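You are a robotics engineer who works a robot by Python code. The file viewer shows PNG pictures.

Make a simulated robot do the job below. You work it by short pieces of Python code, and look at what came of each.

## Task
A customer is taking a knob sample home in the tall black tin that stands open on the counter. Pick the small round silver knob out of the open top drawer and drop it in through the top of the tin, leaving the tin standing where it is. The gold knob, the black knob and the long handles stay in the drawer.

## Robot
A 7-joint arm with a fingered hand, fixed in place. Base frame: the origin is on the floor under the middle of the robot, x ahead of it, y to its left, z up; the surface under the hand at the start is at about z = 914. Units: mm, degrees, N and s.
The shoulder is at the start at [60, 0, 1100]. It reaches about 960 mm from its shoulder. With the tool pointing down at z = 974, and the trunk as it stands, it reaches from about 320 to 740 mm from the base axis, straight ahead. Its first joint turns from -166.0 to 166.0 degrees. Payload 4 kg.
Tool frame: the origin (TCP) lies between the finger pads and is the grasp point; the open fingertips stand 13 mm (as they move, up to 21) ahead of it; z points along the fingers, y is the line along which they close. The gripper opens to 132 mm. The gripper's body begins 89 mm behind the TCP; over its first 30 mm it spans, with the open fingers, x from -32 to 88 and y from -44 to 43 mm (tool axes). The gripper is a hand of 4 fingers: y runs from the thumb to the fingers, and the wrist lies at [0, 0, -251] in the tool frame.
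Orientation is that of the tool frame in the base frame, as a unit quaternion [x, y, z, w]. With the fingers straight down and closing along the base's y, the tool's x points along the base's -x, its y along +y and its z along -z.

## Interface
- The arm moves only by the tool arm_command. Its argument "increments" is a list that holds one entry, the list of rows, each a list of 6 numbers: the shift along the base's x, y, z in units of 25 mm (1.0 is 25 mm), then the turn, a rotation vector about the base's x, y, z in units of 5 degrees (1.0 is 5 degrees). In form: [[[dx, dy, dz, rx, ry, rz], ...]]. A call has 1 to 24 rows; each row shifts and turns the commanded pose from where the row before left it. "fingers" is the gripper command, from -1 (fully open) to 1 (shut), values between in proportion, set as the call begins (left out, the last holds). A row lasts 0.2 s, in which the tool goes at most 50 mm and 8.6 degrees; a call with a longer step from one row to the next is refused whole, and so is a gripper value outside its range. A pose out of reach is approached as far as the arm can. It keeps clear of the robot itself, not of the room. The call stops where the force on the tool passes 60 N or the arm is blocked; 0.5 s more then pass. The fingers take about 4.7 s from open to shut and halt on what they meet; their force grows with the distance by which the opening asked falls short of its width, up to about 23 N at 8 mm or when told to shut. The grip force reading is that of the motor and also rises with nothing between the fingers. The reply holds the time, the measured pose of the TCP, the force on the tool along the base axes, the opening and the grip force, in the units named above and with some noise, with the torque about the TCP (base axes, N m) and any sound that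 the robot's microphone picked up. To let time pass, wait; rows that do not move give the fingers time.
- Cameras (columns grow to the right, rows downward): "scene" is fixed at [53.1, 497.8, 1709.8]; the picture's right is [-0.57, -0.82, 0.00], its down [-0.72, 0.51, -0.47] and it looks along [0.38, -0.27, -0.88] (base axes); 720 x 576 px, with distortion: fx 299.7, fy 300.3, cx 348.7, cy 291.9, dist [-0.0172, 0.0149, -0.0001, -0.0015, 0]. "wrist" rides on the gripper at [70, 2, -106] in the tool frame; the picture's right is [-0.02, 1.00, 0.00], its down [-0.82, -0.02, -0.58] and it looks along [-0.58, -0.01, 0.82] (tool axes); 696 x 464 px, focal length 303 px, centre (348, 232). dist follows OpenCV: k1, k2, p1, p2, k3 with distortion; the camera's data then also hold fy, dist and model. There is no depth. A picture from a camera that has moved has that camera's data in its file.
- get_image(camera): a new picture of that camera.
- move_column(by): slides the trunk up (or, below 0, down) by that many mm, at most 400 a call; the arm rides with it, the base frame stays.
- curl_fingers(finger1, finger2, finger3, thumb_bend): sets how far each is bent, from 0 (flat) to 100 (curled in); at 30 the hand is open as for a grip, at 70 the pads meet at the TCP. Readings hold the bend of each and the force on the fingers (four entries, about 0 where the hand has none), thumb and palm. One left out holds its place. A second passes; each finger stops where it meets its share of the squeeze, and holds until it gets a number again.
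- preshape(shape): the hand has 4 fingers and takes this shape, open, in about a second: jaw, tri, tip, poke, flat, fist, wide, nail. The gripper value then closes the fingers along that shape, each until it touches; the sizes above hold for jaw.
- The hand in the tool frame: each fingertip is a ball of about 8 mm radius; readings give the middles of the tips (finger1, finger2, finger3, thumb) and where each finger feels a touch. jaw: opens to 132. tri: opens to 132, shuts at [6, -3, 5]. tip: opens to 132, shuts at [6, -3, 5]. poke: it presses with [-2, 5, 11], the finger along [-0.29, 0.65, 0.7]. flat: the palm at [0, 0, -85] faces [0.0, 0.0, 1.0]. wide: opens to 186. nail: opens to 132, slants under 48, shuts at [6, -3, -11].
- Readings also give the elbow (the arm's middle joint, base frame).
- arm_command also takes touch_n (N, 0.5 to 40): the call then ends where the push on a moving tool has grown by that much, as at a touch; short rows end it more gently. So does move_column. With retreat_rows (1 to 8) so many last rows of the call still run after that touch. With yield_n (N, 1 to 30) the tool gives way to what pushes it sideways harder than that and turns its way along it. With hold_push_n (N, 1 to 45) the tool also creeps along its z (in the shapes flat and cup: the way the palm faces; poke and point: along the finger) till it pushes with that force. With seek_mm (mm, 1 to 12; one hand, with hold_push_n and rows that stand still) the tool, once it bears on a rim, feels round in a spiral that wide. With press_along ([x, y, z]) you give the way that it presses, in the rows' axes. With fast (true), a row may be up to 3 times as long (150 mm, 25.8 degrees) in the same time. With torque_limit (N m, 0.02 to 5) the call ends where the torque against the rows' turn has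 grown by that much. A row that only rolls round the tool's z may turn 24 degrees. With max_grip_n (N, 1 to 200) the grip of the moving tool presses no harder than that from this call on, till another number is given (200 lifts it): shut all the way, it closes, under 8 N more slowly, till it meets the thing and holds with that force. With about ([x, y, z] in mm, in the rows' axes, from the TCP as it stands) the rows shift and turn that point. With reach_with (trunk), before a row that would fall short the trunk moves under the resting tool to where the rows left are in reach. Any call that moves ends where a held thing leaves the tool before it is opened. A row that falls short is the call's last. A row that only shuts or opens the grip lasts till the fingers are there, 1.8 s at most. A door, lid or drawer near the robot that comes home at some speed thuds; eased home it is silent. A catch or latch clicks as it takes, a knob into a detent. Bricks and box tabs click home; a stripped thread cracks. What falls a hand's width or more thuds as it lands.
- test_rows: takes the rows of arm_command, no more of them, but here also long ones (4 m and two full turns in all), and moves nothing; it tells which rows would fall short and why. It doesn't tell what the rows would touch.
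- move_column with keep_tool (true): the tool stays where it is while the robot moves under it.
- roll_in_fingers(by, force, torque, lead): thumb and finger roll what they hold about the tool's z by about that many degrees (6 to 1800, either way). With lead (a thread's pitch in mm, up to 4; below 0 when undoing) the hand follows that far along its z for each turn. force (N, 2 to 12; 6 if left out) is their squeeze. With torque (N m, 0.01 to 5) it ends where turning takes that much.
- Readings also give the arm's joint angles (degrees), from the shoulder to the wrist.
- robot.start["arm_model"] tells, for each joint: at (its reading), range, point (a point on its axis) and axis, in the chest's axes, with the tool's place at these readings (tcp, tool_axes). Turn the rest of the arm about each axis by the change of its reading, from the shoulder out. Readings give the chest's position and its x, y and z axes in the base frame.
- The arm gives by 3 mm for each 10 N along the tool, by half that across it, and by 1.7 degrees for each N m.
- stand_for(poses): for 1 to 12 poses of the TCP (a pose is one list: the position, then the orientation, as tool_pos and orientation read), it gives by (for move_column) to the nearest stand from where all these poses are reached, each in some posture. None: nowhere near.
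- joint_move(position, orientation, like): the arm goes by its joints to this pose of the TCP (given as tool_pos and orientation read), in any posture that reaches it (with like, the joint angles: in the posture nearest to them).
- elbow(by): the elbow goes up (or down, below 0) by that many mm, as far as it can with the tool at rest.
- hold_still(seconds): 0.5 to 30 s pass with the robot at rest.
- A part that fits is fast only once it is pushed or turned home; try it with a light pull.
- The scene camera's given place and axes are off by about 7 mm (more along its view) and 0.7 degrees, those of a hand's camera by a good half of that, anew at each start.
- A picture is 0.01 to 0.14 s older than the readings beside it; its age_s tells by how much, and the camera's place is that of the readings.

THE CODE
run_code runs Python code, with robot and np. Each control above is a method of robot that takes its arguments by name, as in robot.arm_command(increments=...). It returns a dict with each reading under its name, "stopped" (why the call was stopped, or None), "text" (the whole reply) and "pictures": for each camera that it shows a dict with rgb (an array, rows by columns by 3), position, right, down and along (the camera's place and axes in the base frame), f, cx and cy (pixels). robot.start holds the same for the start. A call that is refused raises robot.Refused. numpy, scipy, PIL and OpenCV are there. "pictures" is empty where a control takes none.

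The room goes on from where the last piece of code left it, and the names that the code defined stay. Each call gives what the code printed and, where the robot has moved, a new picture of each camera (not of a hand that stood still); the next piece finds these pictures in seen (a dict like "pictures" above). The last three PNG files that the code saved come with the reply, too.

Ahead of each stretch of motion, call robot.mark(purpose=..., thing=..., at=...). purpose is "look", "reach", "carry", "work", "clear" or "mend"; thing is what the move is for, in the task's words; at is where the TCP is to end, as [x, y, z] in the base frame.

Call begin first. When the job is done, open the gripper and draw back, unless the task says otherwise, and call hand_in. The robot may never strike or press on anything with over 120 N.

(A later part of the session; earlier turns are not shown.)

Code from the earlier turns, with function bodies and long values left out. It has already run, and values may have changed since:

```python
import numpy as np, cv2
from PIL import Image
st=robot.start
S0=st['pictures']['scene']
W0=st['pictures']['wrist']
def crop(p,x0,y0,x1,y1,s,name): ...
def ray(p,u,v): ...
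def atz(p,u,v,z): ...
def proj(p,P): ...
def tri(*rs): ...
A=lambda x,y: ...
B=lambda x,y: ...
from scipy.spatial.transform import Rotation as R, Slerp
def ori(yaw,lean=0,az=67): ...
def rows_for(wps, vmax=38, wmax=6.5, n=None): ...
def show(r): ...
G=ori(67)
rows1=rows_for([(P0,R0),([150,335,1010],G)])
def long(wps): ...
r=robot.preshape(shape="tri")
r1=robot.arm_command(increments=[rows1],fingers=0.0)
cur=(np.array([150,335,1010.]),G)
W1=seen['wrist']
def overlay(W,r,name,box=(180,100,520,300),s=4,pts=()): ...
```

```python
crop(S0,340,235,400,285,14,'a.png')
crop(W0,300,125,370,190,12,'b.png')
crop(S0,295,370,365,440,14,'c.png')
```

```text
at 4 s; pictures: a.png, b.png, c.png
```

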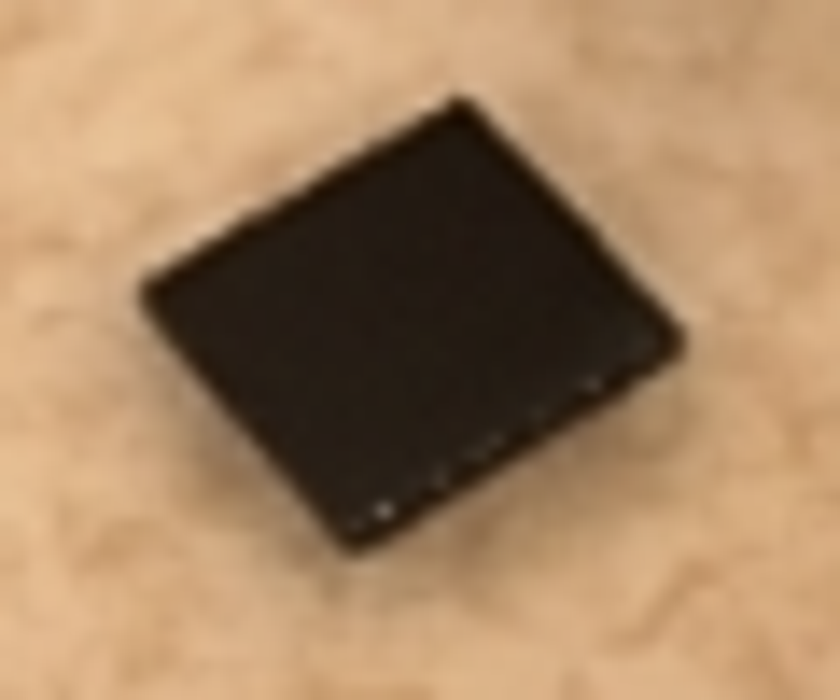

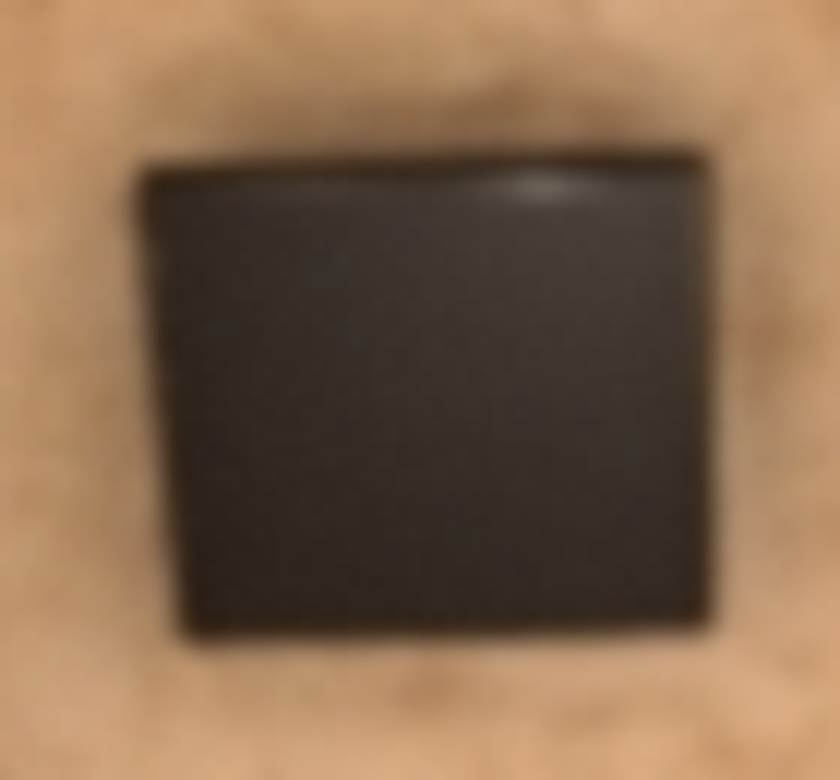

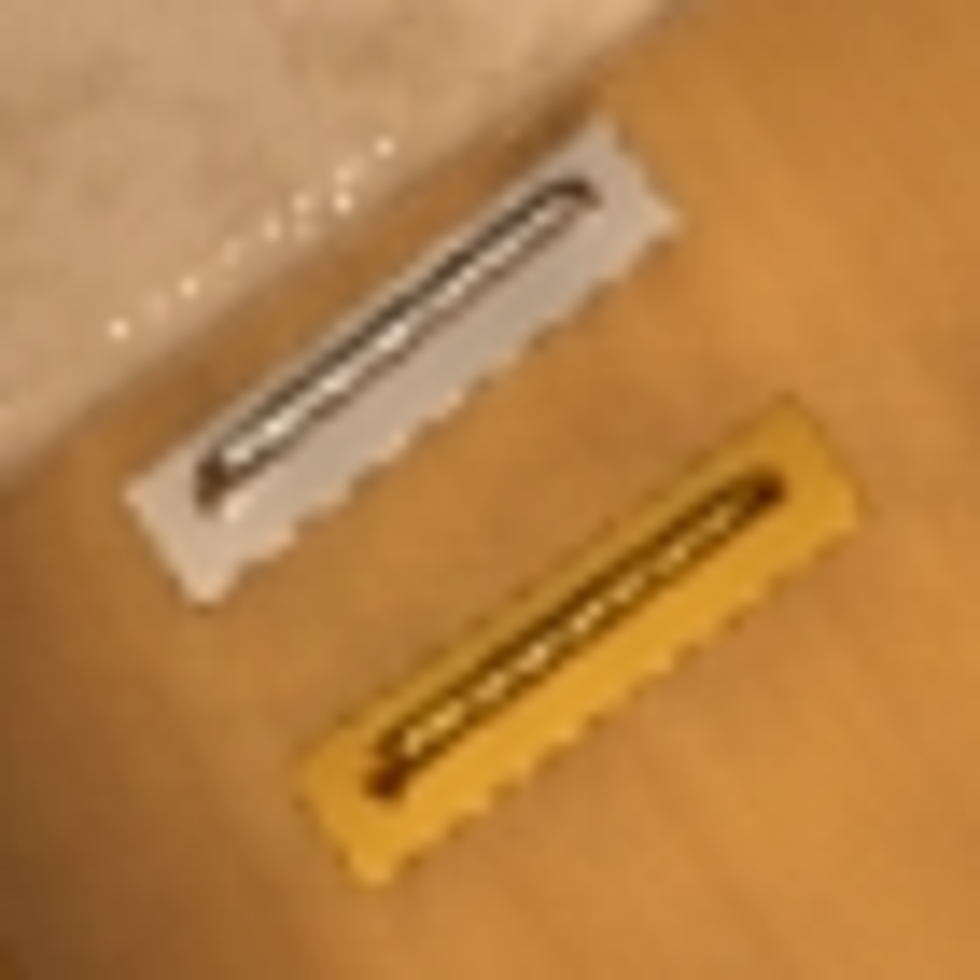

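```python
from scipy.optimize import least_squares
def C(x0,y0,s):return lambda x,y:(x0+(x+.5)/s-.5,y0+(y+.5)/s-.5)
cl=C(340,235,14);cw=C(300,125,12);ch=C(295,370,14);c1=C(300,60,5);k1=C(355,85,16);ks=C(355,385,18)
views={'S0':(S0,'s'),'W0':(W0,'w'),'W1':(W1,'w')}
def tips(r,y):
    Rr=R.from_quat(r['orientation']);return [np.array(r['tool_pos'])+Rr.apply(t) for t in [(18,y,5),(-18,y,5),(-18,-y,5),(18,-y,5)]]
known=[]
for v,T,px in [('W0',tips(st,74),[(534,158.7),(507,236.3),(190.7,243.3),(159.7,169)]),('W1',tips(r1,41),[(448.4,161.4),(436.1,237.1),(260.6,241.1),(240.4,166.6)]),('S0',tips(st,74),[(403.2,196.7),(387.4,181.7),(458.9,144.6),(475.9,156.6)])]:
    known+=[(v,P,q) for P,q in zip(T,px)]
obs={'lid_fr':{'S0':cl(463,92),'W0':cw(182,643)},'lid_fl':{'S0':cl(133,288),'W0':cw(713,630)},
 'lid_nl':{'S0':cl(352,560),'W0':cw(712,150)},'lid_nr':{'S0':cl(692,345),'W0':cw(135,163)},
 'p_s1':{'S0':ch(603,118),'W1':c1(72,606)},'p_s2':{'S0':ch(683,220),'W1':c1(162,560)},'p_s3':{'S0':ch(200,610),'W1':c1(370,905)},
 'p_g1':{'S0':ch(792,400),'W1':c1(322,496)},'p_g2':{'S0':ch(870,510),'W1':c1(426,449)},'p_g3':{'S0':ch(370,892),'W1':c1(578,832)},'p_g4':{'S0':ch(293,778),'W1':c1(488,862)},
 'silver':{'S0':ks(332,265),'W1':k1(436,424)},'black':{'S0':ks(521,797),'W1':c1(800,190)}}
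def fix(p,x):
    M=np.array([p['right'],p['down'],p['along']]).T
    M2=M@R.from_rotvec(np.radians(x[3:6])).as_matrix()
    q=dict(p);q['position']=np.array(p['position'])+M@x[:3];q['right'],q['down'],q['along']=M2.T
    return q
def BA():
    names=list(obs);wv=[v for v in views if views[v][1]=='w']
    X0=np.r_[np.zeros(12),np.zeros(6*len(wv)),760,np.concatenate([tri(*[ray(views[v][0],*q) for v,q in obs[n].items()])[0] for n in names])]
    o=13+6*len(wv)
    def cams(x,jit=True):
        c={}
        for v,(p,k) in views.items():
            c[v]=fix(p,x[:6] if k=='s' else x[6:12])
            if k=='w' and jit:i=wv.index(v);c[v]=fix(c[v],x[12+6*i:18+6*i])
        return c
    def f(x):
        c=cams(x);c0=cams(x,False);res=[x[:6]/[7,7,10,.7,.7,.7],x[6:12]/[4,4,5,.4,.4,.4],(x[12:o-1].reshape(-1,6)/[.4,.4,.4,.1,.1,.1]).ravel()]
        for v,P,q in known:res.append((proj(c0[v],P)-q)/1.5)
        for i,n in enumerate(names):
            P=x[o+3*i:o+3*i+3]
            for v,q in obs[n].items():res.append((proj(c[v],P)-q)/(0.5 if v[0]=='S' else 0.7))
            if n.startswith('p_'):res.append([(P[2]-x[o-1])/.5])
            if n.startswith('lid_n'):res.append([(P[2]-915)/3])
            if n.startswith('lid_f'):res.append([(P[2]-924)/5])
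        return np.concatenate(res)
    s=least_squares(f,X0,x_scale='jac');x=s.x;sd=np.sqrt(np.diag(np.linalg.inv(s.jac.T@s.jac)))
    print('cost',s.cost,len(s.fun)-len(x),'scene',np.round(x[:6],2).tolist(),'wrist',np.round(x[6:12],2).tolist(),'plate z',x[o-1],sd[o-1])
    pts={n:x[o+3*i:o+3*i+3] for i,n in enumerate(names)}
    for i,n in enumerate(names):print(n,pts[n],sd[o+3*i:o+3*i+3])
    return x,cams(x),pts
x,cm,pts=BA()
for z in (914,900,885):print(z,[atz(cm['W1'],*q,z) for q in [(169,0),(208,60),(380,328)]],[atz(cm['W0'],*q,z) for q in [(400,10),(540,6)]],[atz(cm['S0'],*q,z) for q in [(276,418),(385,342)]])
print('tin base',[atz(cm['W1'],*q,914) for q in [(284,384),(343,371),(366,398)]],[atz(cm['S0'],*B(*q),914) for q in [(785,675),(635,775)]],[atz(cm['W0'],*q,914) for q in [(600,45),(578,98)]])
for z in (1180,1200,1220):
    print(z,'tin top',[atz(cm['S0'],*B(*q),z) for q in [(548,475),(275,645),(160,380),(425,228)]])
```

```text
cost 16.347828928975535 47 scene [0.35, 3.68, 4.45, -0.46, -0.46, 0.51] wrist [1.01, 3.84, 2.25, -0.23, -0.46, -0.01] plate z 738.3105127959425 5.15720198102588
lid_fr [494.6 101.1 924.1] [3.3 2.8 4.2]
lid_fl [495.3 193.3 922.9] [3.3 2.6 3.9]
lid_nl [413.9 193.5 915.4] [2.4 2.4 2.7]
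lid_nr [413.3  99.6 916.5] [2.5 2.5 2.8]
p_s1 [239.8 421.8 738.3] [1.9 2.4 5.2]
p_s2 [211.3 420.  738.3] [1.7 2.3 5.2]
p_s3 [204.4 550.8 738.3] [2.  3.6 5.2]
p_g1 [165.5 421.7 738.3] [1.6 2.3 5.2]
p_g2 [136.6 421.3 738.3] [1.6 2.3 5.2]
p_g3 [137.  551.1 738.3] [1.9 3.6 5.2]
p_g4 [165.2 551.4 738.2] [1.9 3.6 5.2]
silver [122.7 371.4 754.9] [1.5 2.1 7.7]
black [ 39.  395.2 753.1] [2.2 2.2 6.5]
914 [array([203.3, 229.6, 914. ]), array([203. , 260.5, 914. ]), array([202.4, 533.2, 914. ])] [array([217.3, 259.8, 914. ]), array([218.9, 475.4, 914. ])] [array([213.5, 612.8, 914. ]), array([210.1, 275.5, 914. ])]
900 [array([209.1, 226.4, 900. ]), array([208.8, 259.3, 900. ]), array([208.1, 550.9, 900. ])] [array([217.2, 261.7, 900. ]), array([218.8, 482.4, 900. ])] [array([216.3, 614.8, 900. ]), array([212.9, 271.5, 900. ])]
885 [array([215.3, 222.9, 885. ]), array([215. , 258.1, 885. ]), array([214.2, 570. , 885. ])] [array([217.1, 263.6, 885. ]), array([218.8, 489.9, 885. ])] [array([219.4, 617. , 885. ]), array([215.9, 267.3, 885. ])]
tin base [array([354.7, 587.5, 914. ]), array([273.4, 591.5, 914. ]), array([273.6, 663.6, 914. ])] [array([275.5, 594.7, 914. ]), array([276.2, 664.6, 914. ])] [array([273.7, 590.7, 914. ]), array([354.9, 588.2, 914. ])]
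1180 tin top [array([ 291.4,  592.4, 1180. ]), array([ 291.6,  677. , 1180. ]), array([ 387.2,  676.8, 1180. ]), array([ 387. ,  590.4, 1180. ])]
1200 tin top [array([ 282.3,  588.8, 1200. ]), array([ 282.4,  670.2, 1200. ]), array([ 374.4,  670. , 1200. ]), array([ 374.2,  586.9, 1200. ])]
1220 tin top [array([ 273.1,  585.2, 1220. ]), array([ 273.3,  663.3, 1220. ]), array([ 361.6,  663.1, 1220. ]), array([ 361.4,  583.4, 1220. ])]
at 4 s; pictures: none, as the robot has not moved
```

```python
robot.mark(purpose="reach",thing="small round silver knob",at=[123,371,757])
tgt=np.array([122.5,371,815.])
rows2=rows_for([cur,([124,367,925],G),(tgt,G)],vmax=28)
r2=robot.arm_command(increments=[rows2],fingers=0.3)
cur=(tgt,G)
show(r2)
```

```text
stopped None
t 6.6
tool_pos [122.9, 370.7, 812.3]
orientation [-0.55, 0.835, 0.0, -0.003]
force [0.0, 0.0, 0.3]
gripper_width 45.4
grip_force 0.0
shape tri
bend [56.0, 56.0, 56.0, 56.0]
finger forces [0.0, 0.0, 0.0, 0.0, 0.0, 0.1]
fingertips [[18.3, 30.7, 5.3], [-17.6, 31.3, 4.5], [-18.4, -30.6, 5.3], [18.0, -31.1, 5.1]]
joint angles [-76.3, 37.0, 4.8, 127.4, -10.2, 16.1, -66.8]
elbow [118.7, 245.0, 1370.8]
chest position [-0.0, 0.4, 1100.2]
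joints allow a turn about the tool's z of [170.0, -160.0]
at 7 s; pictures: scene, wrist
```

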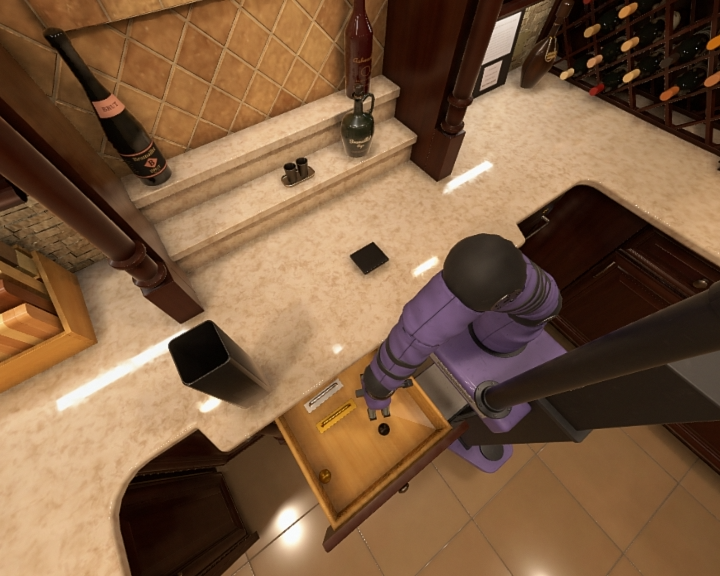

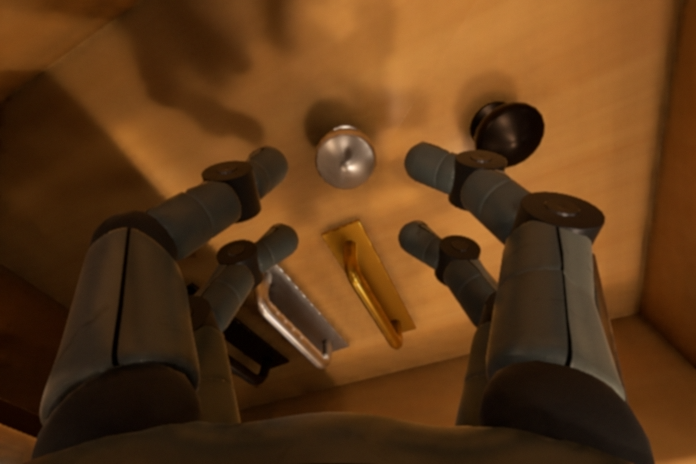

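```python
W2=seen['wrist'];S2=seen['scene']
ims=[robot.get_image(camera='wrist')['pictures']['wrist']['rgb'].astype(float) for _ in range(4)]
W2=dict(W2);W2['rgb']=np.clip(255*(np.mean(ims,0)/255)**0.7,0,255).astype(np.uint8)
crop(W2,300,110,390,200,10,'a.png')
crop(W2,460,85,560,180,10,'b.png')
crop(W2,240,200,440,380,5,'c.png')
```

```text
at 7 s; pictures: a.png, b.png, c.png
```

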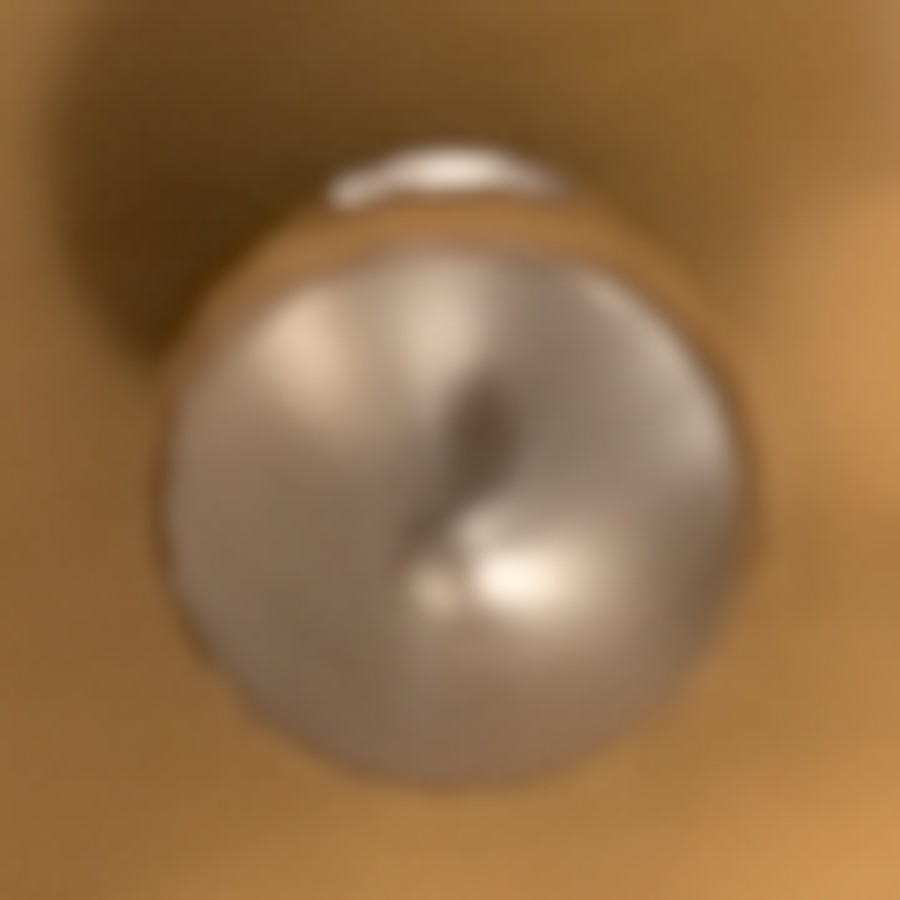

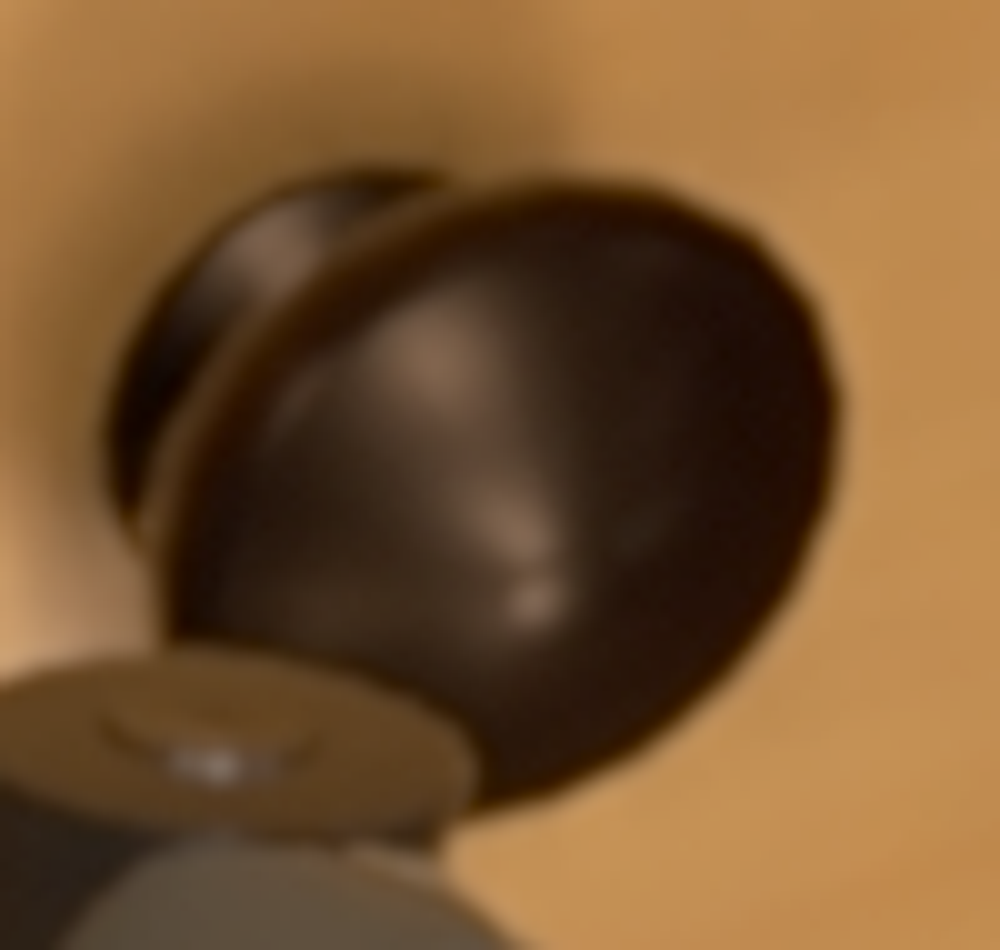

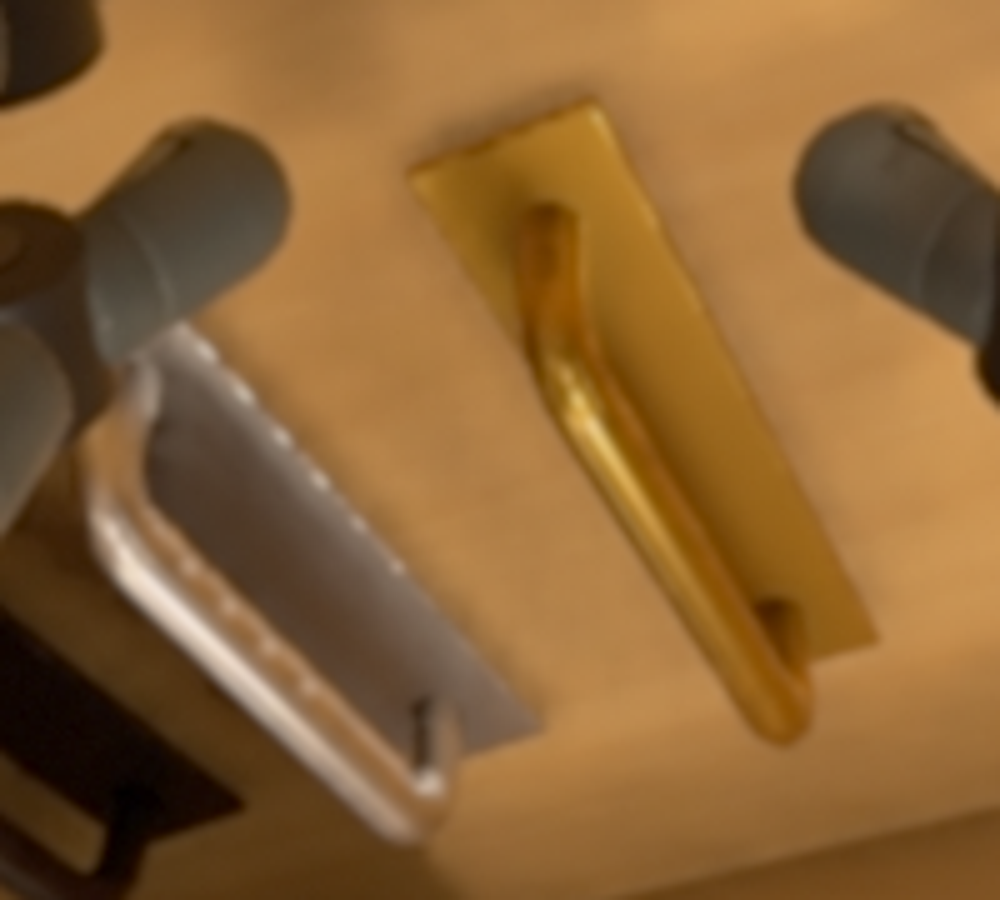

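```python
k2=C(300,110,10);c2=C(240,200,5);b2=C(460,85,10)
views['W2']=(W2,'w')
obs['silver']['W1']=k1(436,405);obs['silver']['W2']=k2(457,494)
obs['black']['W2']=b2(497,493)
obs['p_g1']['W2']=c2(406,174);obs['p_g2']['W2']=c2(597,99);obs['p_g3']['W2']=c2(881,642);obs['p_s3']['W2']=c2(548,730)
x,cm,pts=BA()
z=pts['silver'][2]
for v,qs in (('W2',[k2(153,500),k2(762,490),k2(455,195),k2(457,793)]),('W1',[k1(196,420),k1(676,400),k1(420,145),k1(430,660)])):
    Q=[atz(cm[v],*q,z) for q in qs];print(v,Q,np.linalg.norm(Q[0]-Q[1]),np.linalg.norm(Q[2]-Q[3]),(Q[2]+Q[3])/2)
zf=pts['p_g1'][2]
print('foot edge',atz(cm['W2'],*k2(450,138),zf-1))
print('black foot',[atz(cm['W2'],*b2(*q),zf-1) for q in [(440,178),(360,162),(200,235),(103,430),(125,525)]])
print('black head',[atz(cm['W2'],*b2(*q),z) for q in [(580,172),(300,270),(145,540),(842,410),(720,690),(500,810)]])
for zz in range(755,776,4):print(zz,atz(cm['W2'],*k2(455,550),zz),atz(cm['W2'],*b2(545,575),zz))
overlay(cm['W2'],r2,'a.png')
```

```text
cost 20.255542910953185 59 scene [1.93, 2.89, 9.2, -0.44, -0.42, 0.23] wrist [1.21, 3.9, 2.27, -0.21, -0.54, -0.03] plate z 746.7843047116891 1.7492861965233801
lid_fr [494.5  99.9 924.4] [3.  2.3 4.2]
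lid_fl [494.7 191.9 923.5] [2.9 2.  3.9]
lid_nl [413.5 192.  916. ] [2.1 1.8 2.7]
lid_nr [413.2  98.2 917. ] [2.2 2.  2.8]
p_s1 [237.2 418.3 746.8] [1.3 1.4 1.8]
p_s2 [209.3 416.5 746.8] [1.2 1.4 1.8]
p_s3 [202.2 544.8 746.7] [1.3 1.9 1.8]
p_g1 [165.  417.7 746.8] [0.9 1.1 1.8]
p_g2 [135.7 417.5 746.8] [0.8 1.1 1.8]
p_g3 [136.2 545.3 746.9] [1.1 1.9 1.8]
p_g4 [163.9 545.3 746.7] [1.3 1.8 1.8]
silver [122.1 367.7 765.6] [0.8 1.2 3.4]
black [ 40.6 391.3 764.6] [1.  1.3 2.7]
W2 [array([137.1, 361.2, 765.6]), array([107.3, 374.4, 765.6]), array([115.5, 353.4, 765.6]), array([129.8, 383.8, 765.6])] 32.66230090050381 33.640171509910125 [122.6 368.6 765.6]
W1 [array([137.3, 361.2, 765.6]), array([106.8, 373.9, 765.6]), array([116.9, 351.3, 765.6]), array([128.6, 383.2, 765.6])] 33.031784901153635 33.9612130798645 [122.7 367.3 765.6]
foot edge [117.2 355.6 745.8]
black foot [array([ 34.3, 381.8, 745.8]), array([ 38.1, 379.2, 745.8]), array([ 46.7, 379.3, 745.8]), array([ 53.7, 387.6, 745.8]), array([ 53.7, 393.6, 745.8])]
black head [array([ 35. , 376.6, 765.6]), array([ 47.9, 375.5, 765.6]), array([ 57.5, 385.7, 765.6]), array([ 24.6, 393.7, 765.6]), array([ 31.7, 406.4, 765.6]), array([ 43.1, 408.5, 765.6])]
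755 [125.7 374.5 755. ] [ 35.4 401.9 755. ]
759 [124.9 373.  759. ] [ 36.8 399.7 759. ]
763 [124.1 371.5 763. ] [ 38.2 397.6 763. ]
767 [123.4 370.  767. ] [ 39.6 395.4 767. ]
771 [122.6 368.6 771. ] [ 41.1 393.3 771. ]
775 [121.8 367.1 775. ] [ 42.5 391.2 775. ]
at 7 s; pictures: a.png
```

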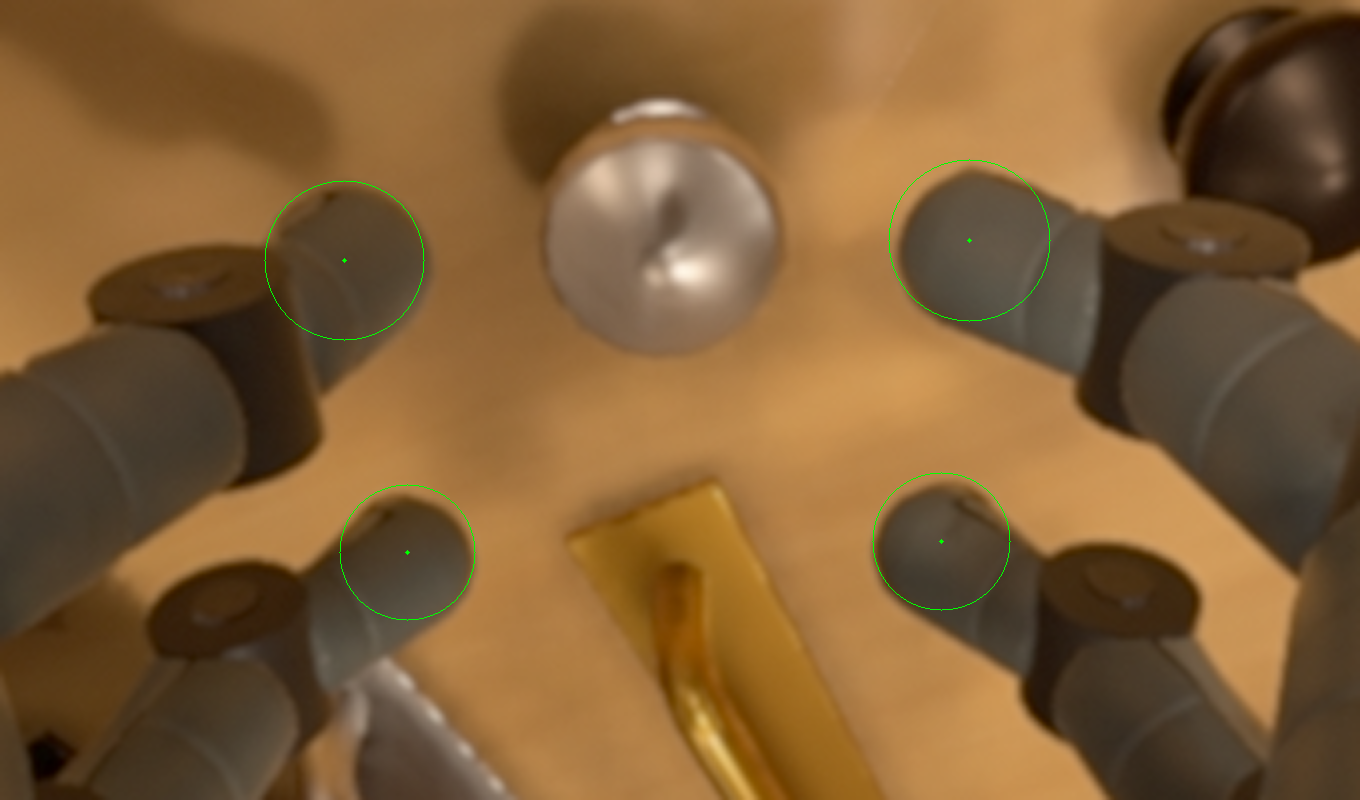

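```python
tgt=np.array([122.4,368,767.5])
robot.mark(purpose="reach",thing="small round silver knob",at=tgt.tolist())
rows3=rows_for([(np.array(r2['tool_pos']),G),(tgt,G)],n=6)
r3=robot.arm_command(increments=[rows3],fingers=0.48)
show(r3)
```

```text
stopped None
t 8.0
tool_pos [122.3, 369.3, 771.0]
orientation [-0.55, 0.835, 0.0, -0.003]
force [0.0, 0.5, 0.0]
gripper_width 34.3
grip_force 0.1
shape tri
bend [60.0, 60.0, 60.0, 60.0]
finger forces [0.0, 0.0, 0.0, 0.0, 0.1, 0.1]
fingertips [[18.0, 24.8, 5.1], [-18.4, 24.3, 4.7], [-17.6, -24.3, 5.6], [18.0, -25.2, 5.2]]
joint angles [-77.7, 43.7, 3.0, 126.5, -11.3, 10.2, -65.7]
elbow [120.7, 272.7, 1343.7]
chest position [-0.1, 0.3, 1100.2]
joints allow a turn about the tool's z of [200.0, -160.0]
at 8 s; pictures: scene, wrist
```

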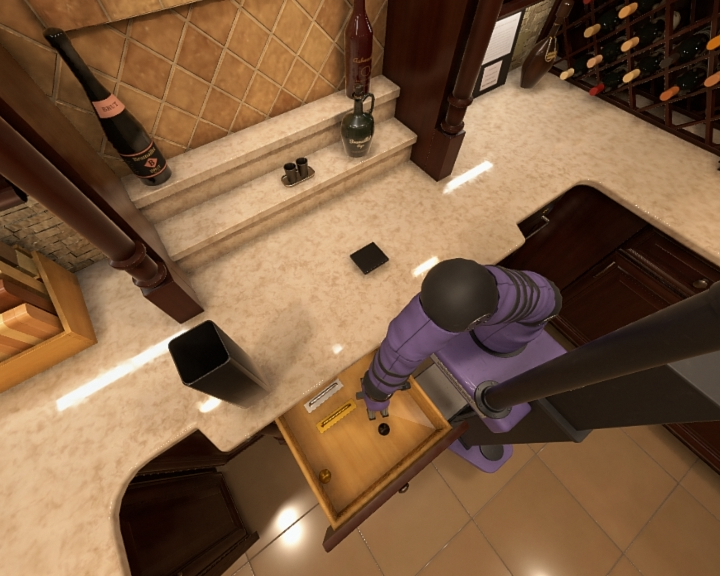

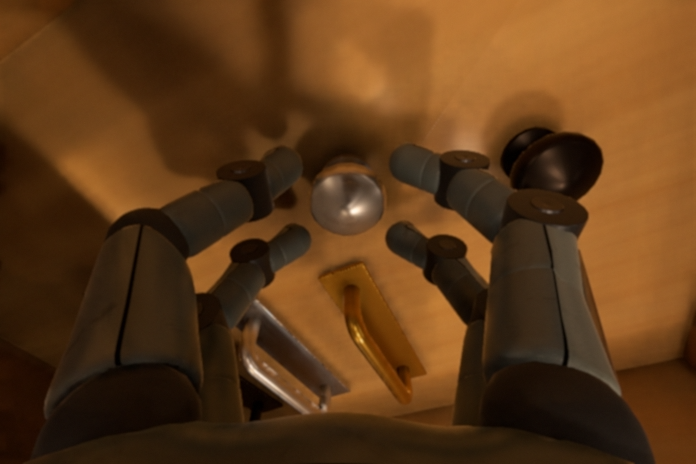

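```python
gs=[robot.get_image(camera='wrist') for _ in range(4)]
print([g['pictures']['wrist']['position'] for g in gs],seen['wrist']['position'],[g.get('tool_pos') for g in gs])
W3=dict(gs[-1]['pictures']['wrist']);W3['rgb']=np.clip(255*(np.mean([g['pictures']['wrist']['rgb'] for g in gs],0)/255)**0.6,0,255).astype(np.uint8)
crop(W3,300,145,400,245,9,'a.png')
crop(W3,240,240,440,420,5,'c.png')
crop(W3,490,115,610,205,8,'b.png')
```

```text
[array([ 92.5, 306.5, 878.5]), array([ 92.5, 306.5, 878.5]), array([ 92.5, 306.5, 878.5]), array([ 92.5, 306.5, 878.5])] [ 92.5 306.5 878.5] [None, None, None, None]
at 8 s; pictures: a.png, c.png, b.png
```

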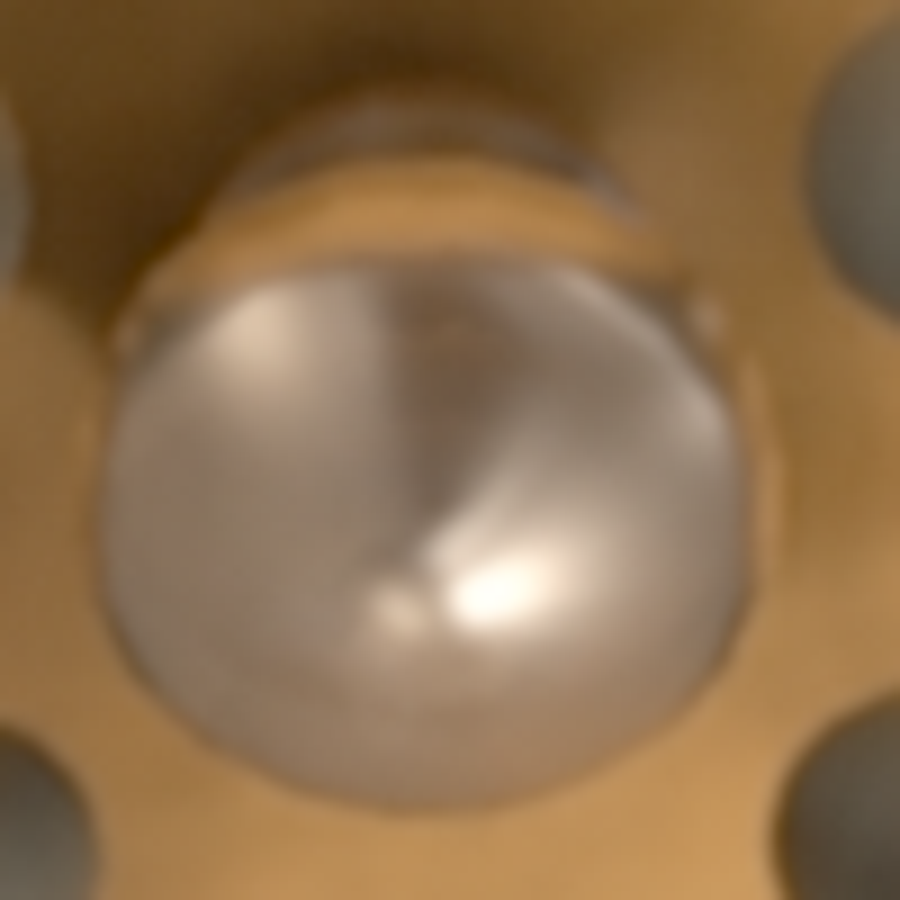

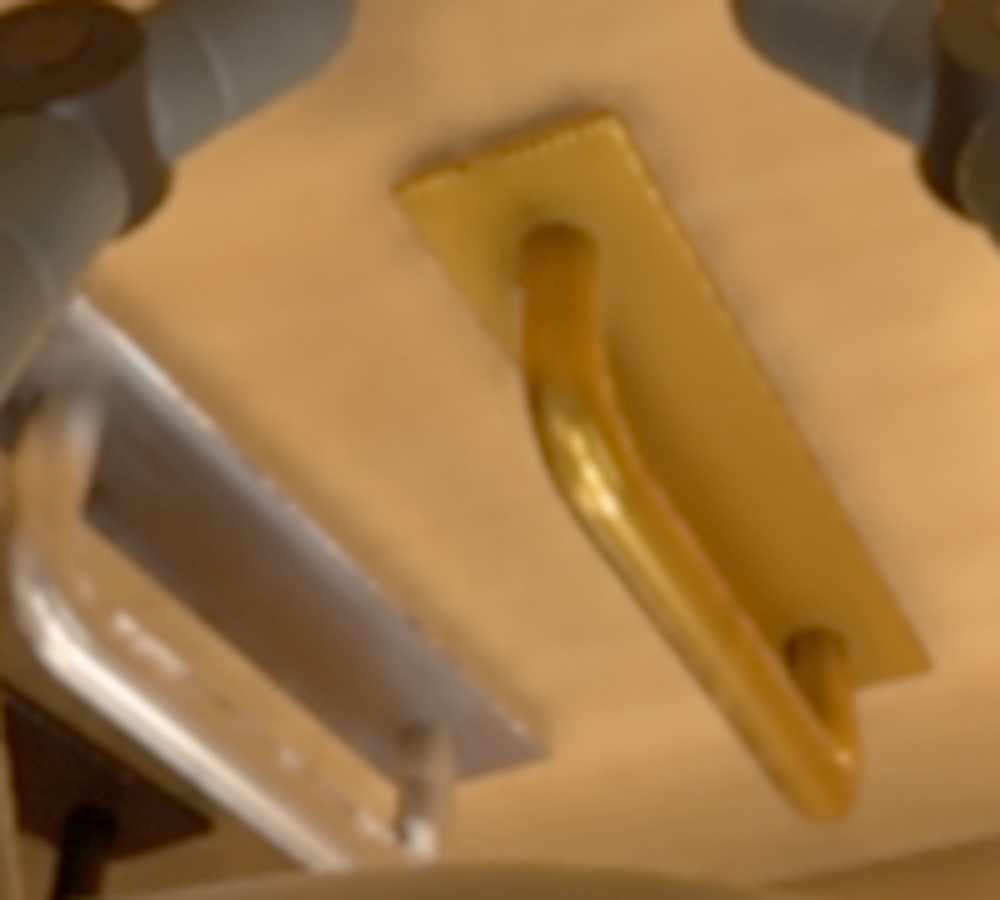

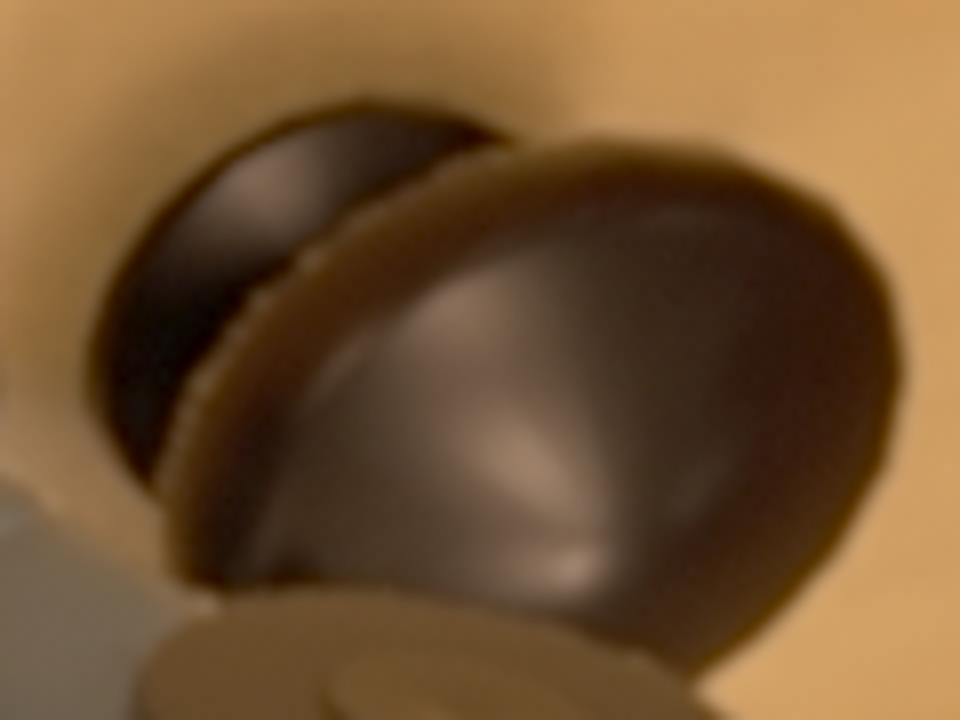

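```python
k3=C(300,145,9);c3=C(240,240,5)
views['W3']=(W3,'w')
obs['silver']['W3']=k3(433,490)
obs['p_g1']['W3']=c3(391,192);obs['p_g2']['W3']=c3(618,115);obs['p_g3']['W3']=c3(937,671);obs['p_s3']['W3']=c3(553,757)
x,cm,pts=BA()
for z in (759,762,765,768):
  for v,qs in (('W3',[k3(82,480),k3(785,480),k3(430,157),k3(435,812)]),('W2',[k2(150,500),k2(765,490),k2(455,195),k2(457,793)]),('W1',[k1(196,420),k1(676,400),k1(420,145),k1(430,660)])):
    Q=[atz(cm[v],*q,z) for q in qs];print(z,v,round(np.linalg.norm(Q[0]-Q[1]),1),round(np.linalg.norm(Q[2]-Q[3]),1),(Q[2]+Q[3])/2)
zf=pts['p_g1'][2]
F=np.array([atz(cm['W3'],*k3(*q),zf-1) for q in [(195,215),(280,125),(420,80),(560,118),(655,215)]])
s=least_squares(lambda c:np.linalg.norm(F[:,:2]-c[:2],axis=1)-c[2],[122,368,12]);print('foot',s.x)
print(W2['position'],W3['position'])
```

```text
cost 23.07210917429473 69 scene [2.41, 2.78, 8.9, -0.49, -0.47, 0.16] wrist [0.83, 3.95, 2.26, -0.19, -0.41, 0.01] plate z 747.1687571733635 1.3286720848740532
lid_fr [494.1 100.8 924.6] [3.  2.3 4.1]
lid_fl [494.3 192.8 923.7] [2.9 1.9 3.9]
lid_nl [413.2 192.8 916.2] [2.  1.7 2.7]
lid_nr [412.9  99.1 917.1] [2.1 1.9 2.8]
p_s1 [236.4 418.6 747.2] [1.2 1.3 1.4]
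p_s2 [208.5 416.7 747.2] [1.1 1.3 1.4]
p_s3 [201.4 545.  747.1] [1.1 1.7 1.3]
p_g1 [164.3 417.8 747.2] [0.7 1.  1.4]
p_g2 [134.9 417.8 747.2] [0.6 1.  1.4]
p_g3 [135.1 545.6 747.3] [0.9 1.7 1.3]
p_g4 [163.  545.6 747.1] [1.2 1.7 1.4]
silver [121.6 368.4 764. ] [0.6 1.1 2.5]
black [ 39.9 391.5 764.8] [0.9 1.3 2.5]
759 W3 35.1 37.4 [123.2 371.8 759. ]
759 W2 34.4 35.1 [123.3 371.2 759. ]
759 W1 33.7 34.6 [122.2 369.3 759. ]
762 W3 34.2 36.4 [122.4 370.3 762. ]
762 W2 33.8 34.4 [122.8 370.2 762. ]
762 W1 33.4 34.3 [122.2 368.5 762. ]
765 W3 33.3 35.5 [121.7 368.8 765. ]
765 W2 33.1 33.8 [122.2 369.1 765. ]
765 W1 33.1 34.0 [122.2 367.7 765. ]
768 W3 32.4 34.5 [121.  367.2 768. ]
768 W2 32.5 33.1 [121.7 368.  768. ]
768 W1 32.8 33.7 [122.1 367.  768. ]
foot [121.9 368.1  13.5]
[ 92.9 308.4 920.5] [ 92.5 306.5 878.5]
at 8 s; pictures: none, as the robot has not moved
```

```python
robot.mark(purpose="reach",thing="small round silver knob",at=[122,368.7,767.5])
r4=robot.arm_command(increments=[[[-0.3/25,-0.6/25,-3.5/25,0,0,0]]+[[0]*6]*6],fingers=1,max_grip_n=10)
show(r4);print(r4['text'])
```

```text
stopped None
t 9.6
tool_pos [122.3, 369.9, 766.7]
orientation [-0.55, 0.835, 0.0, -0.003]
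force [-0.7, 0.7, 0.4]
gripper_width 10.1
grip_force 9.9
shape tri
bend [68.0, 68.0, 68.0, 68.0]
finger forces [7.8, 9.1, 6.8, 0.0, 9.1, 0.0]
fingertips [[18.3, 13.3, 3.4], [-18.4, 12.7, 3.4], [-17.8, -11.7, 3.8], [18.9, -11.7, 3.9]]
joint angles [-78.0, 44.3, 2.8, 126.5, -11.4, 9.6, -65.5]
elbow [116.1, 277.8, 1337.3]
chest position [-0.0, 0.4, 1100.2]
mean force [-0.11, 0.06, -0.03]
touch [[14.1, 9.4, 4.0], [-13.5, 8.8, 3.7], [-13.6, -9.2, 3.7], [15.3, -6.9, 5.0]]
joints allow a turn about the tool's z of [200.0, -160.0]
t: 9.6
tool_pos: [122.3, 369.9, 766.7]
orientation: [-0.55, 0.835, 0.0, -0.003]
force: [-0.7, 0.7, 0.4]
mean force: [-0.11, 0.06, -0.03]
ft_torque: [-0.07, 0.0, 0.0]
gripper_width: 10.1
grip_force: 9.9
shape: tri
bend: [68.0, 68.0, 68.0, 68.0]
finger forces: [7.8, 9.1, 6.8, 0.0, 9.1, 0.0]
fingertips: [[18.3, 13.3, 3.4], [-18.4, 12.7, 3.4], [-17.8, -11.7, 3.8], [18.9, -11.7, 3.9]]
touch: [[14.1, 9.4, 4.0], [-13.5, 8.8, 3.7], [-13.6, -9.2, 3.7], [15.3, -6.9, 5.0]]
joint angles: [-78.0, 44.3, 2.8, 126.5, -11.4, 9.6, -65.5]
elbow: [116.1, 277.8, 1337.3]
joints allow a turn about the tool's z of: [200.0, -160.0]
trunk travel left (down, up): [-545.0, 45.0]
chest position: [-0.0, 0.4, 1100.2]
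chest axes: [[1.0, -0.0002, -0.0001], [0.0002, 1.0, -0.0001], [0.0001, 0.0001, 1.0]]
at 10 s; pictures: scene, wrist
```

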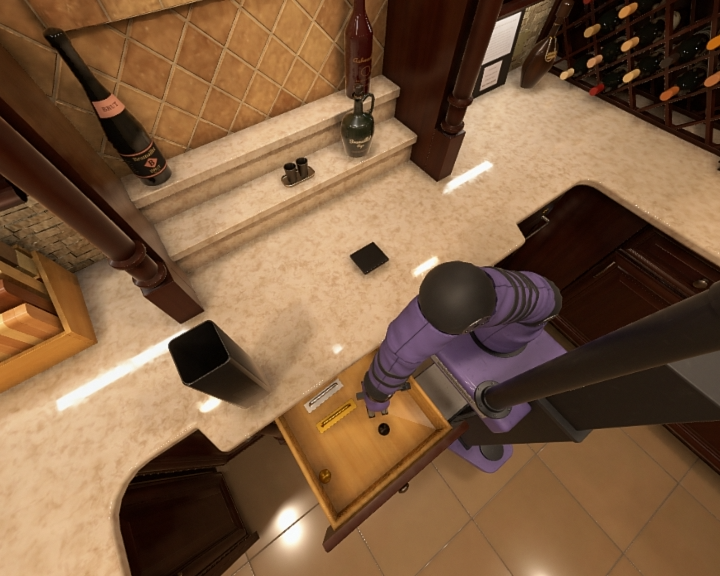

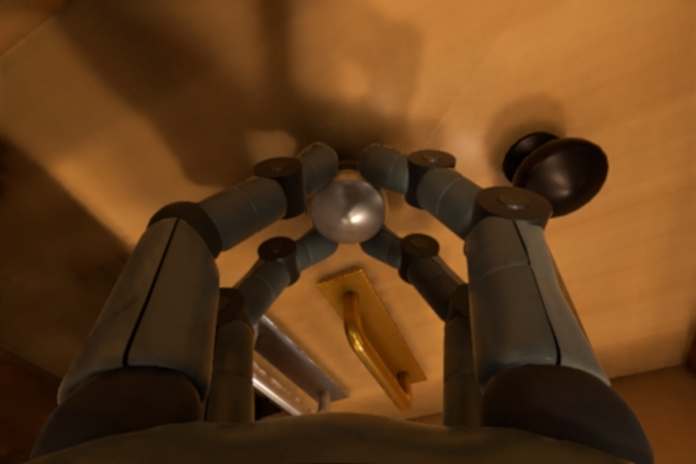

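```python
print('tin base',[atz(cm['W1'],*q,914) for q in [(284,384),(343,371),(366,398)]],[atz(cm['S0'],*B(*q),914) for q in [(785,675),(635,775)]],[atz(cm['W0'],*q,914) for q in [(600,45),(578,98)]])
for z in (1200,1210,1220,1230,1240):
    print(z,'tin top',[atz(cm['S0'],*B(*q),z) for q in [(548,475),(275,645),(160,380),(425,228)]])
L=ori(67,33)
p4=np.array([122.2,369,767.3])
wps=[(p4,G),([122,369,950],G),([165,425,1215],ori(67,14)),([235,515,1288],ori(67,25)),([316,624,1288],L)]
rows5=rows_for(wps,n=24)
print(np.round(np.cumsum(np.array(rows5)[:,:3],0)*25+p4),np.linalg.norm(np.array(rows5)[:,:3],axis=1)*25)
print(robot.test_rows(increments=[rows5])['text'])
```

```text
tin base [array([353.7, 587.4, 914. ]), array([272.6, 591.6, 914. ]), array([272.8, 663.7, 914. ])] [array([273.5, 590.4, 914. ]), array([273.8, 660. , 914. ])] [array([273.4, 590.5, 914. ]), array([354.5, 587.9, 914. ])]
1200 tin top [array([ 280.1,  584.9, 1200. ]), array([ 279.8,  665.6, 1200. ]), array([ 370.9,  665.8, 1200. ]), array([ 371.2,  583.5, 1200. ])]
1210 tin top [array([ 275.6,  583.1, 1210. ]), array([ 275.3,  662.2, 1210. ]), array([ 364.5,  662.4, 1210. ]), array([ 364.8,  581.7, 1210. ])]
1220 tin top [array([ 271.1,  581.3, 1220. ]), array([ 270.7,  658.8, 1220. ]), array([ 358.2,  659. , 1220. ]), array([ 358.5,  580. , 1220. ])]
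1230 tin top [array([ 266.5,  579.5, 1230. ]), array([ 266.2,  655.3, 1230. ]), array([ 351.8,  655.6, 1230. ]), array([ 352.1,  578.2, 1230. ])]
1240 tin top [array([ 262. ,  577.7, 1240. ]), array([ 261.7,  651.9, 1240. ]), array([ 345.5,  652.2, 1240. ]), array([ 345.8,  576.4, 1240. ])]
[[ 122.  369.  778.]
 [ 122.  369.  801.]
 [ 122.  369.  834.]
 [ 122.  369.  867.]
 [ 122.  369.  900.]
 [ 122.  369.  933.]
 [ 122.  369.  966.]
 [ 124.  371. 1000.]
 [ 127.  375. 1035.]
 [ 131.  381. 1070.]
 [ 137.  388. 1105.]
 [ 143.  397. 1138.]
 [ 150.  406. 1168.]
 [ 158.  416. 1196.]
 [ 167.  427. 1219.]
 [ 180.  444. 1243.]
 [ 198.  467. 1266.]
 [ 218.  492. 1282.]
 [ 237.  517. 1288.]
 [ 256.  542. 1288.]
 [ 275.  568. 1288.]
 [ 295.  596. 1288.]
 [ 309.  614. 1288.]
 [ 316.  624. 1288.]] [11.2 22.3 33.3 33.2 33.  32.8 32.8 34.3 35.4 35.9 35.6 34.6 32.8 30.4
 27.5 32.1 36.7 36.3 32.1 31.1 32.5 33.9 23.3 11.8]
every row is in reach
fingertips at the last pose, as now bent (base frame): [[298.0, 617.0, 1275.0], [310.0, 645.0, 1295.0], [333.0, 635.0, 1295.0], [320.0, 607.0, 1274.0]]
at 10 s; pictures: scene, wrist
```

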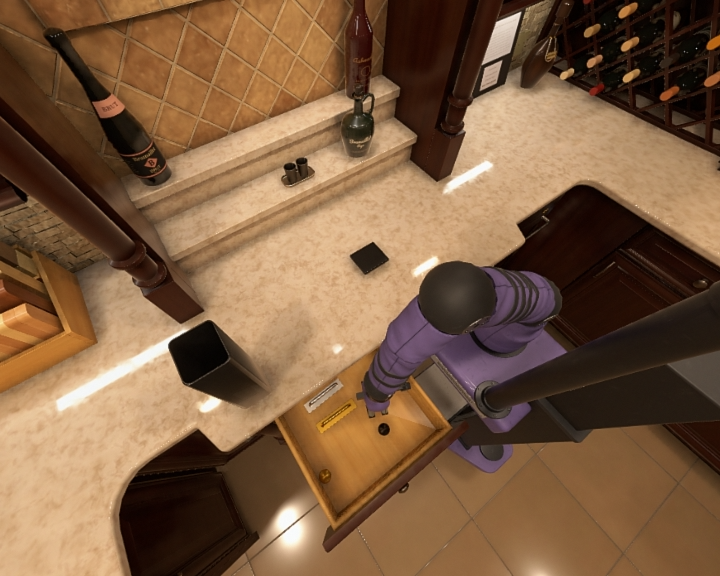

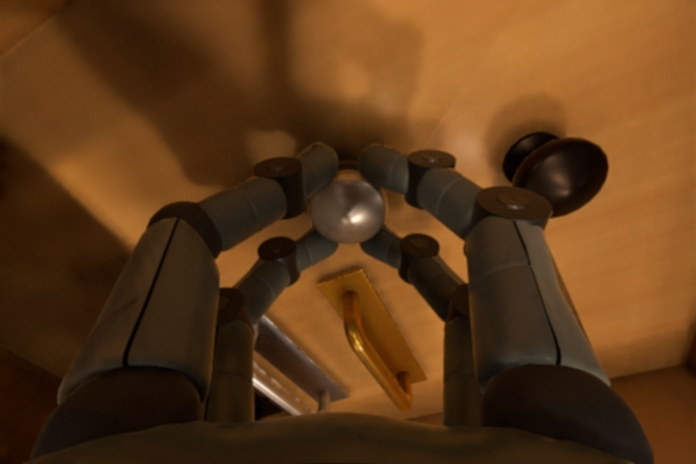

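```python
wps=[(p4,G),([122,369,950],G),([165,425,1210],ori(67,14)),([235,515,1282],ori(67,25)),([316,624,1280],L)]
rows5=rows_for(wps,n=24)
robot.mark(purpose="carry",thing="small round silver knob",at=[316,624,1240])
r5=robot.arm_command(increments=[rows5])
show(r5)
```

```text
stopped stopped in row 7: the held thing left the tool; the commanded pose is now the measured one
t 11.3
tool_pos [120.2, 369.6, 947.1]
orientation [-0.552, 0.834, 0.001, 0.001]
force [0.5, 0.5, 0.3]
gripper_width 0.2
grip_force 1.6
shape tri
bend [70.0, 70.0, 70.0, 70.0]
finger forces [0.1, 0.0, 0.1, 0.0, 0.1, 0.1]
fingertips [[17.7, 8.0, 5.5], [-18.6, 7.7, 4.9], [-17.7, -7.9, 5.3], [19.2, -5.0, 4.5]]
joint angles [-72.2, 17.5, 9.7, 126.2, -4.8, 36.5, -71.6]
elbow [98.6, 139.5, 1442.2]
chest position [0.2, 0.7, 1100.4]
joints allow a turn about the tool's z of [190.0, -160.0]
heard thud
stopped in row 7 the held thing left the tool; the commanded pose is now the measured one
at 11 s; pictures: scene, wrist
```

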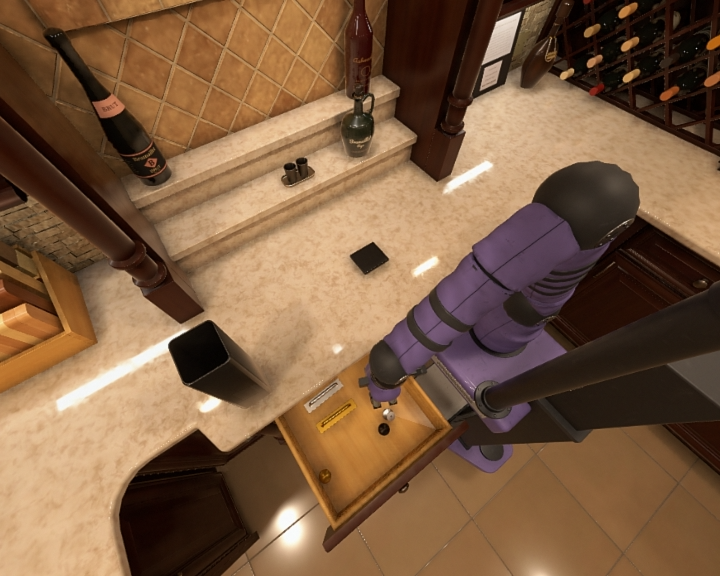

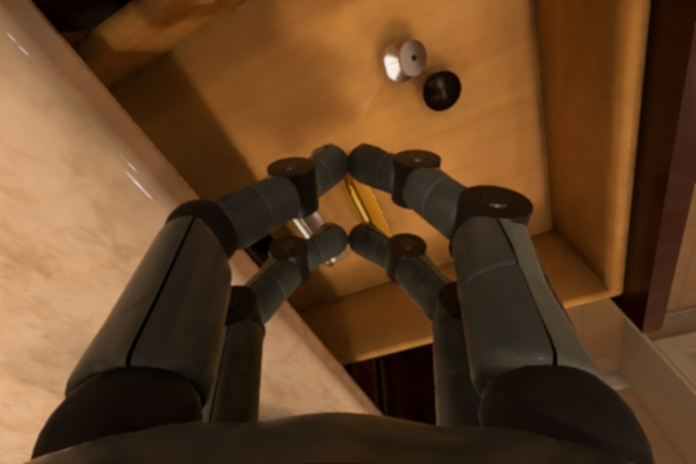

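```python
import time
crop(seen['wrist'],350,10,490,130,7,'a.png')
time.sleep(2)
gs=[robot.get_image(camera='wrist') for _ in range(5)]
print([g['pictures']['wrist']['position'] for g in gs],gs[-1]['text'])
W5=dict(gs[-1]['pictures']['wrist']);W5['rgb']=np.clip(255*(np.mean([g['pictures']['wrist']['rgb'] for g in gs],0)/255)**0.7,0,255).astype(np.uint8)
crop(W5,350,10,490,130,7,'b.png')
S5=robot.get_image(camera='scene')['pictures']['scene']
crop(S5,360,390,420,450,15,'c.png')
```

```text
[array([  91.3,  304.2, 1051.8]), array([  91.3,  304.2, 1051.8]), array([  91.3,  304.2, 1051.8]), array([  91.3,  304.2, 1051.8]), array([  91.3,  304.2, 1051.8])] taken
at 12 s; pictures: a.png, b.png, c.png
```

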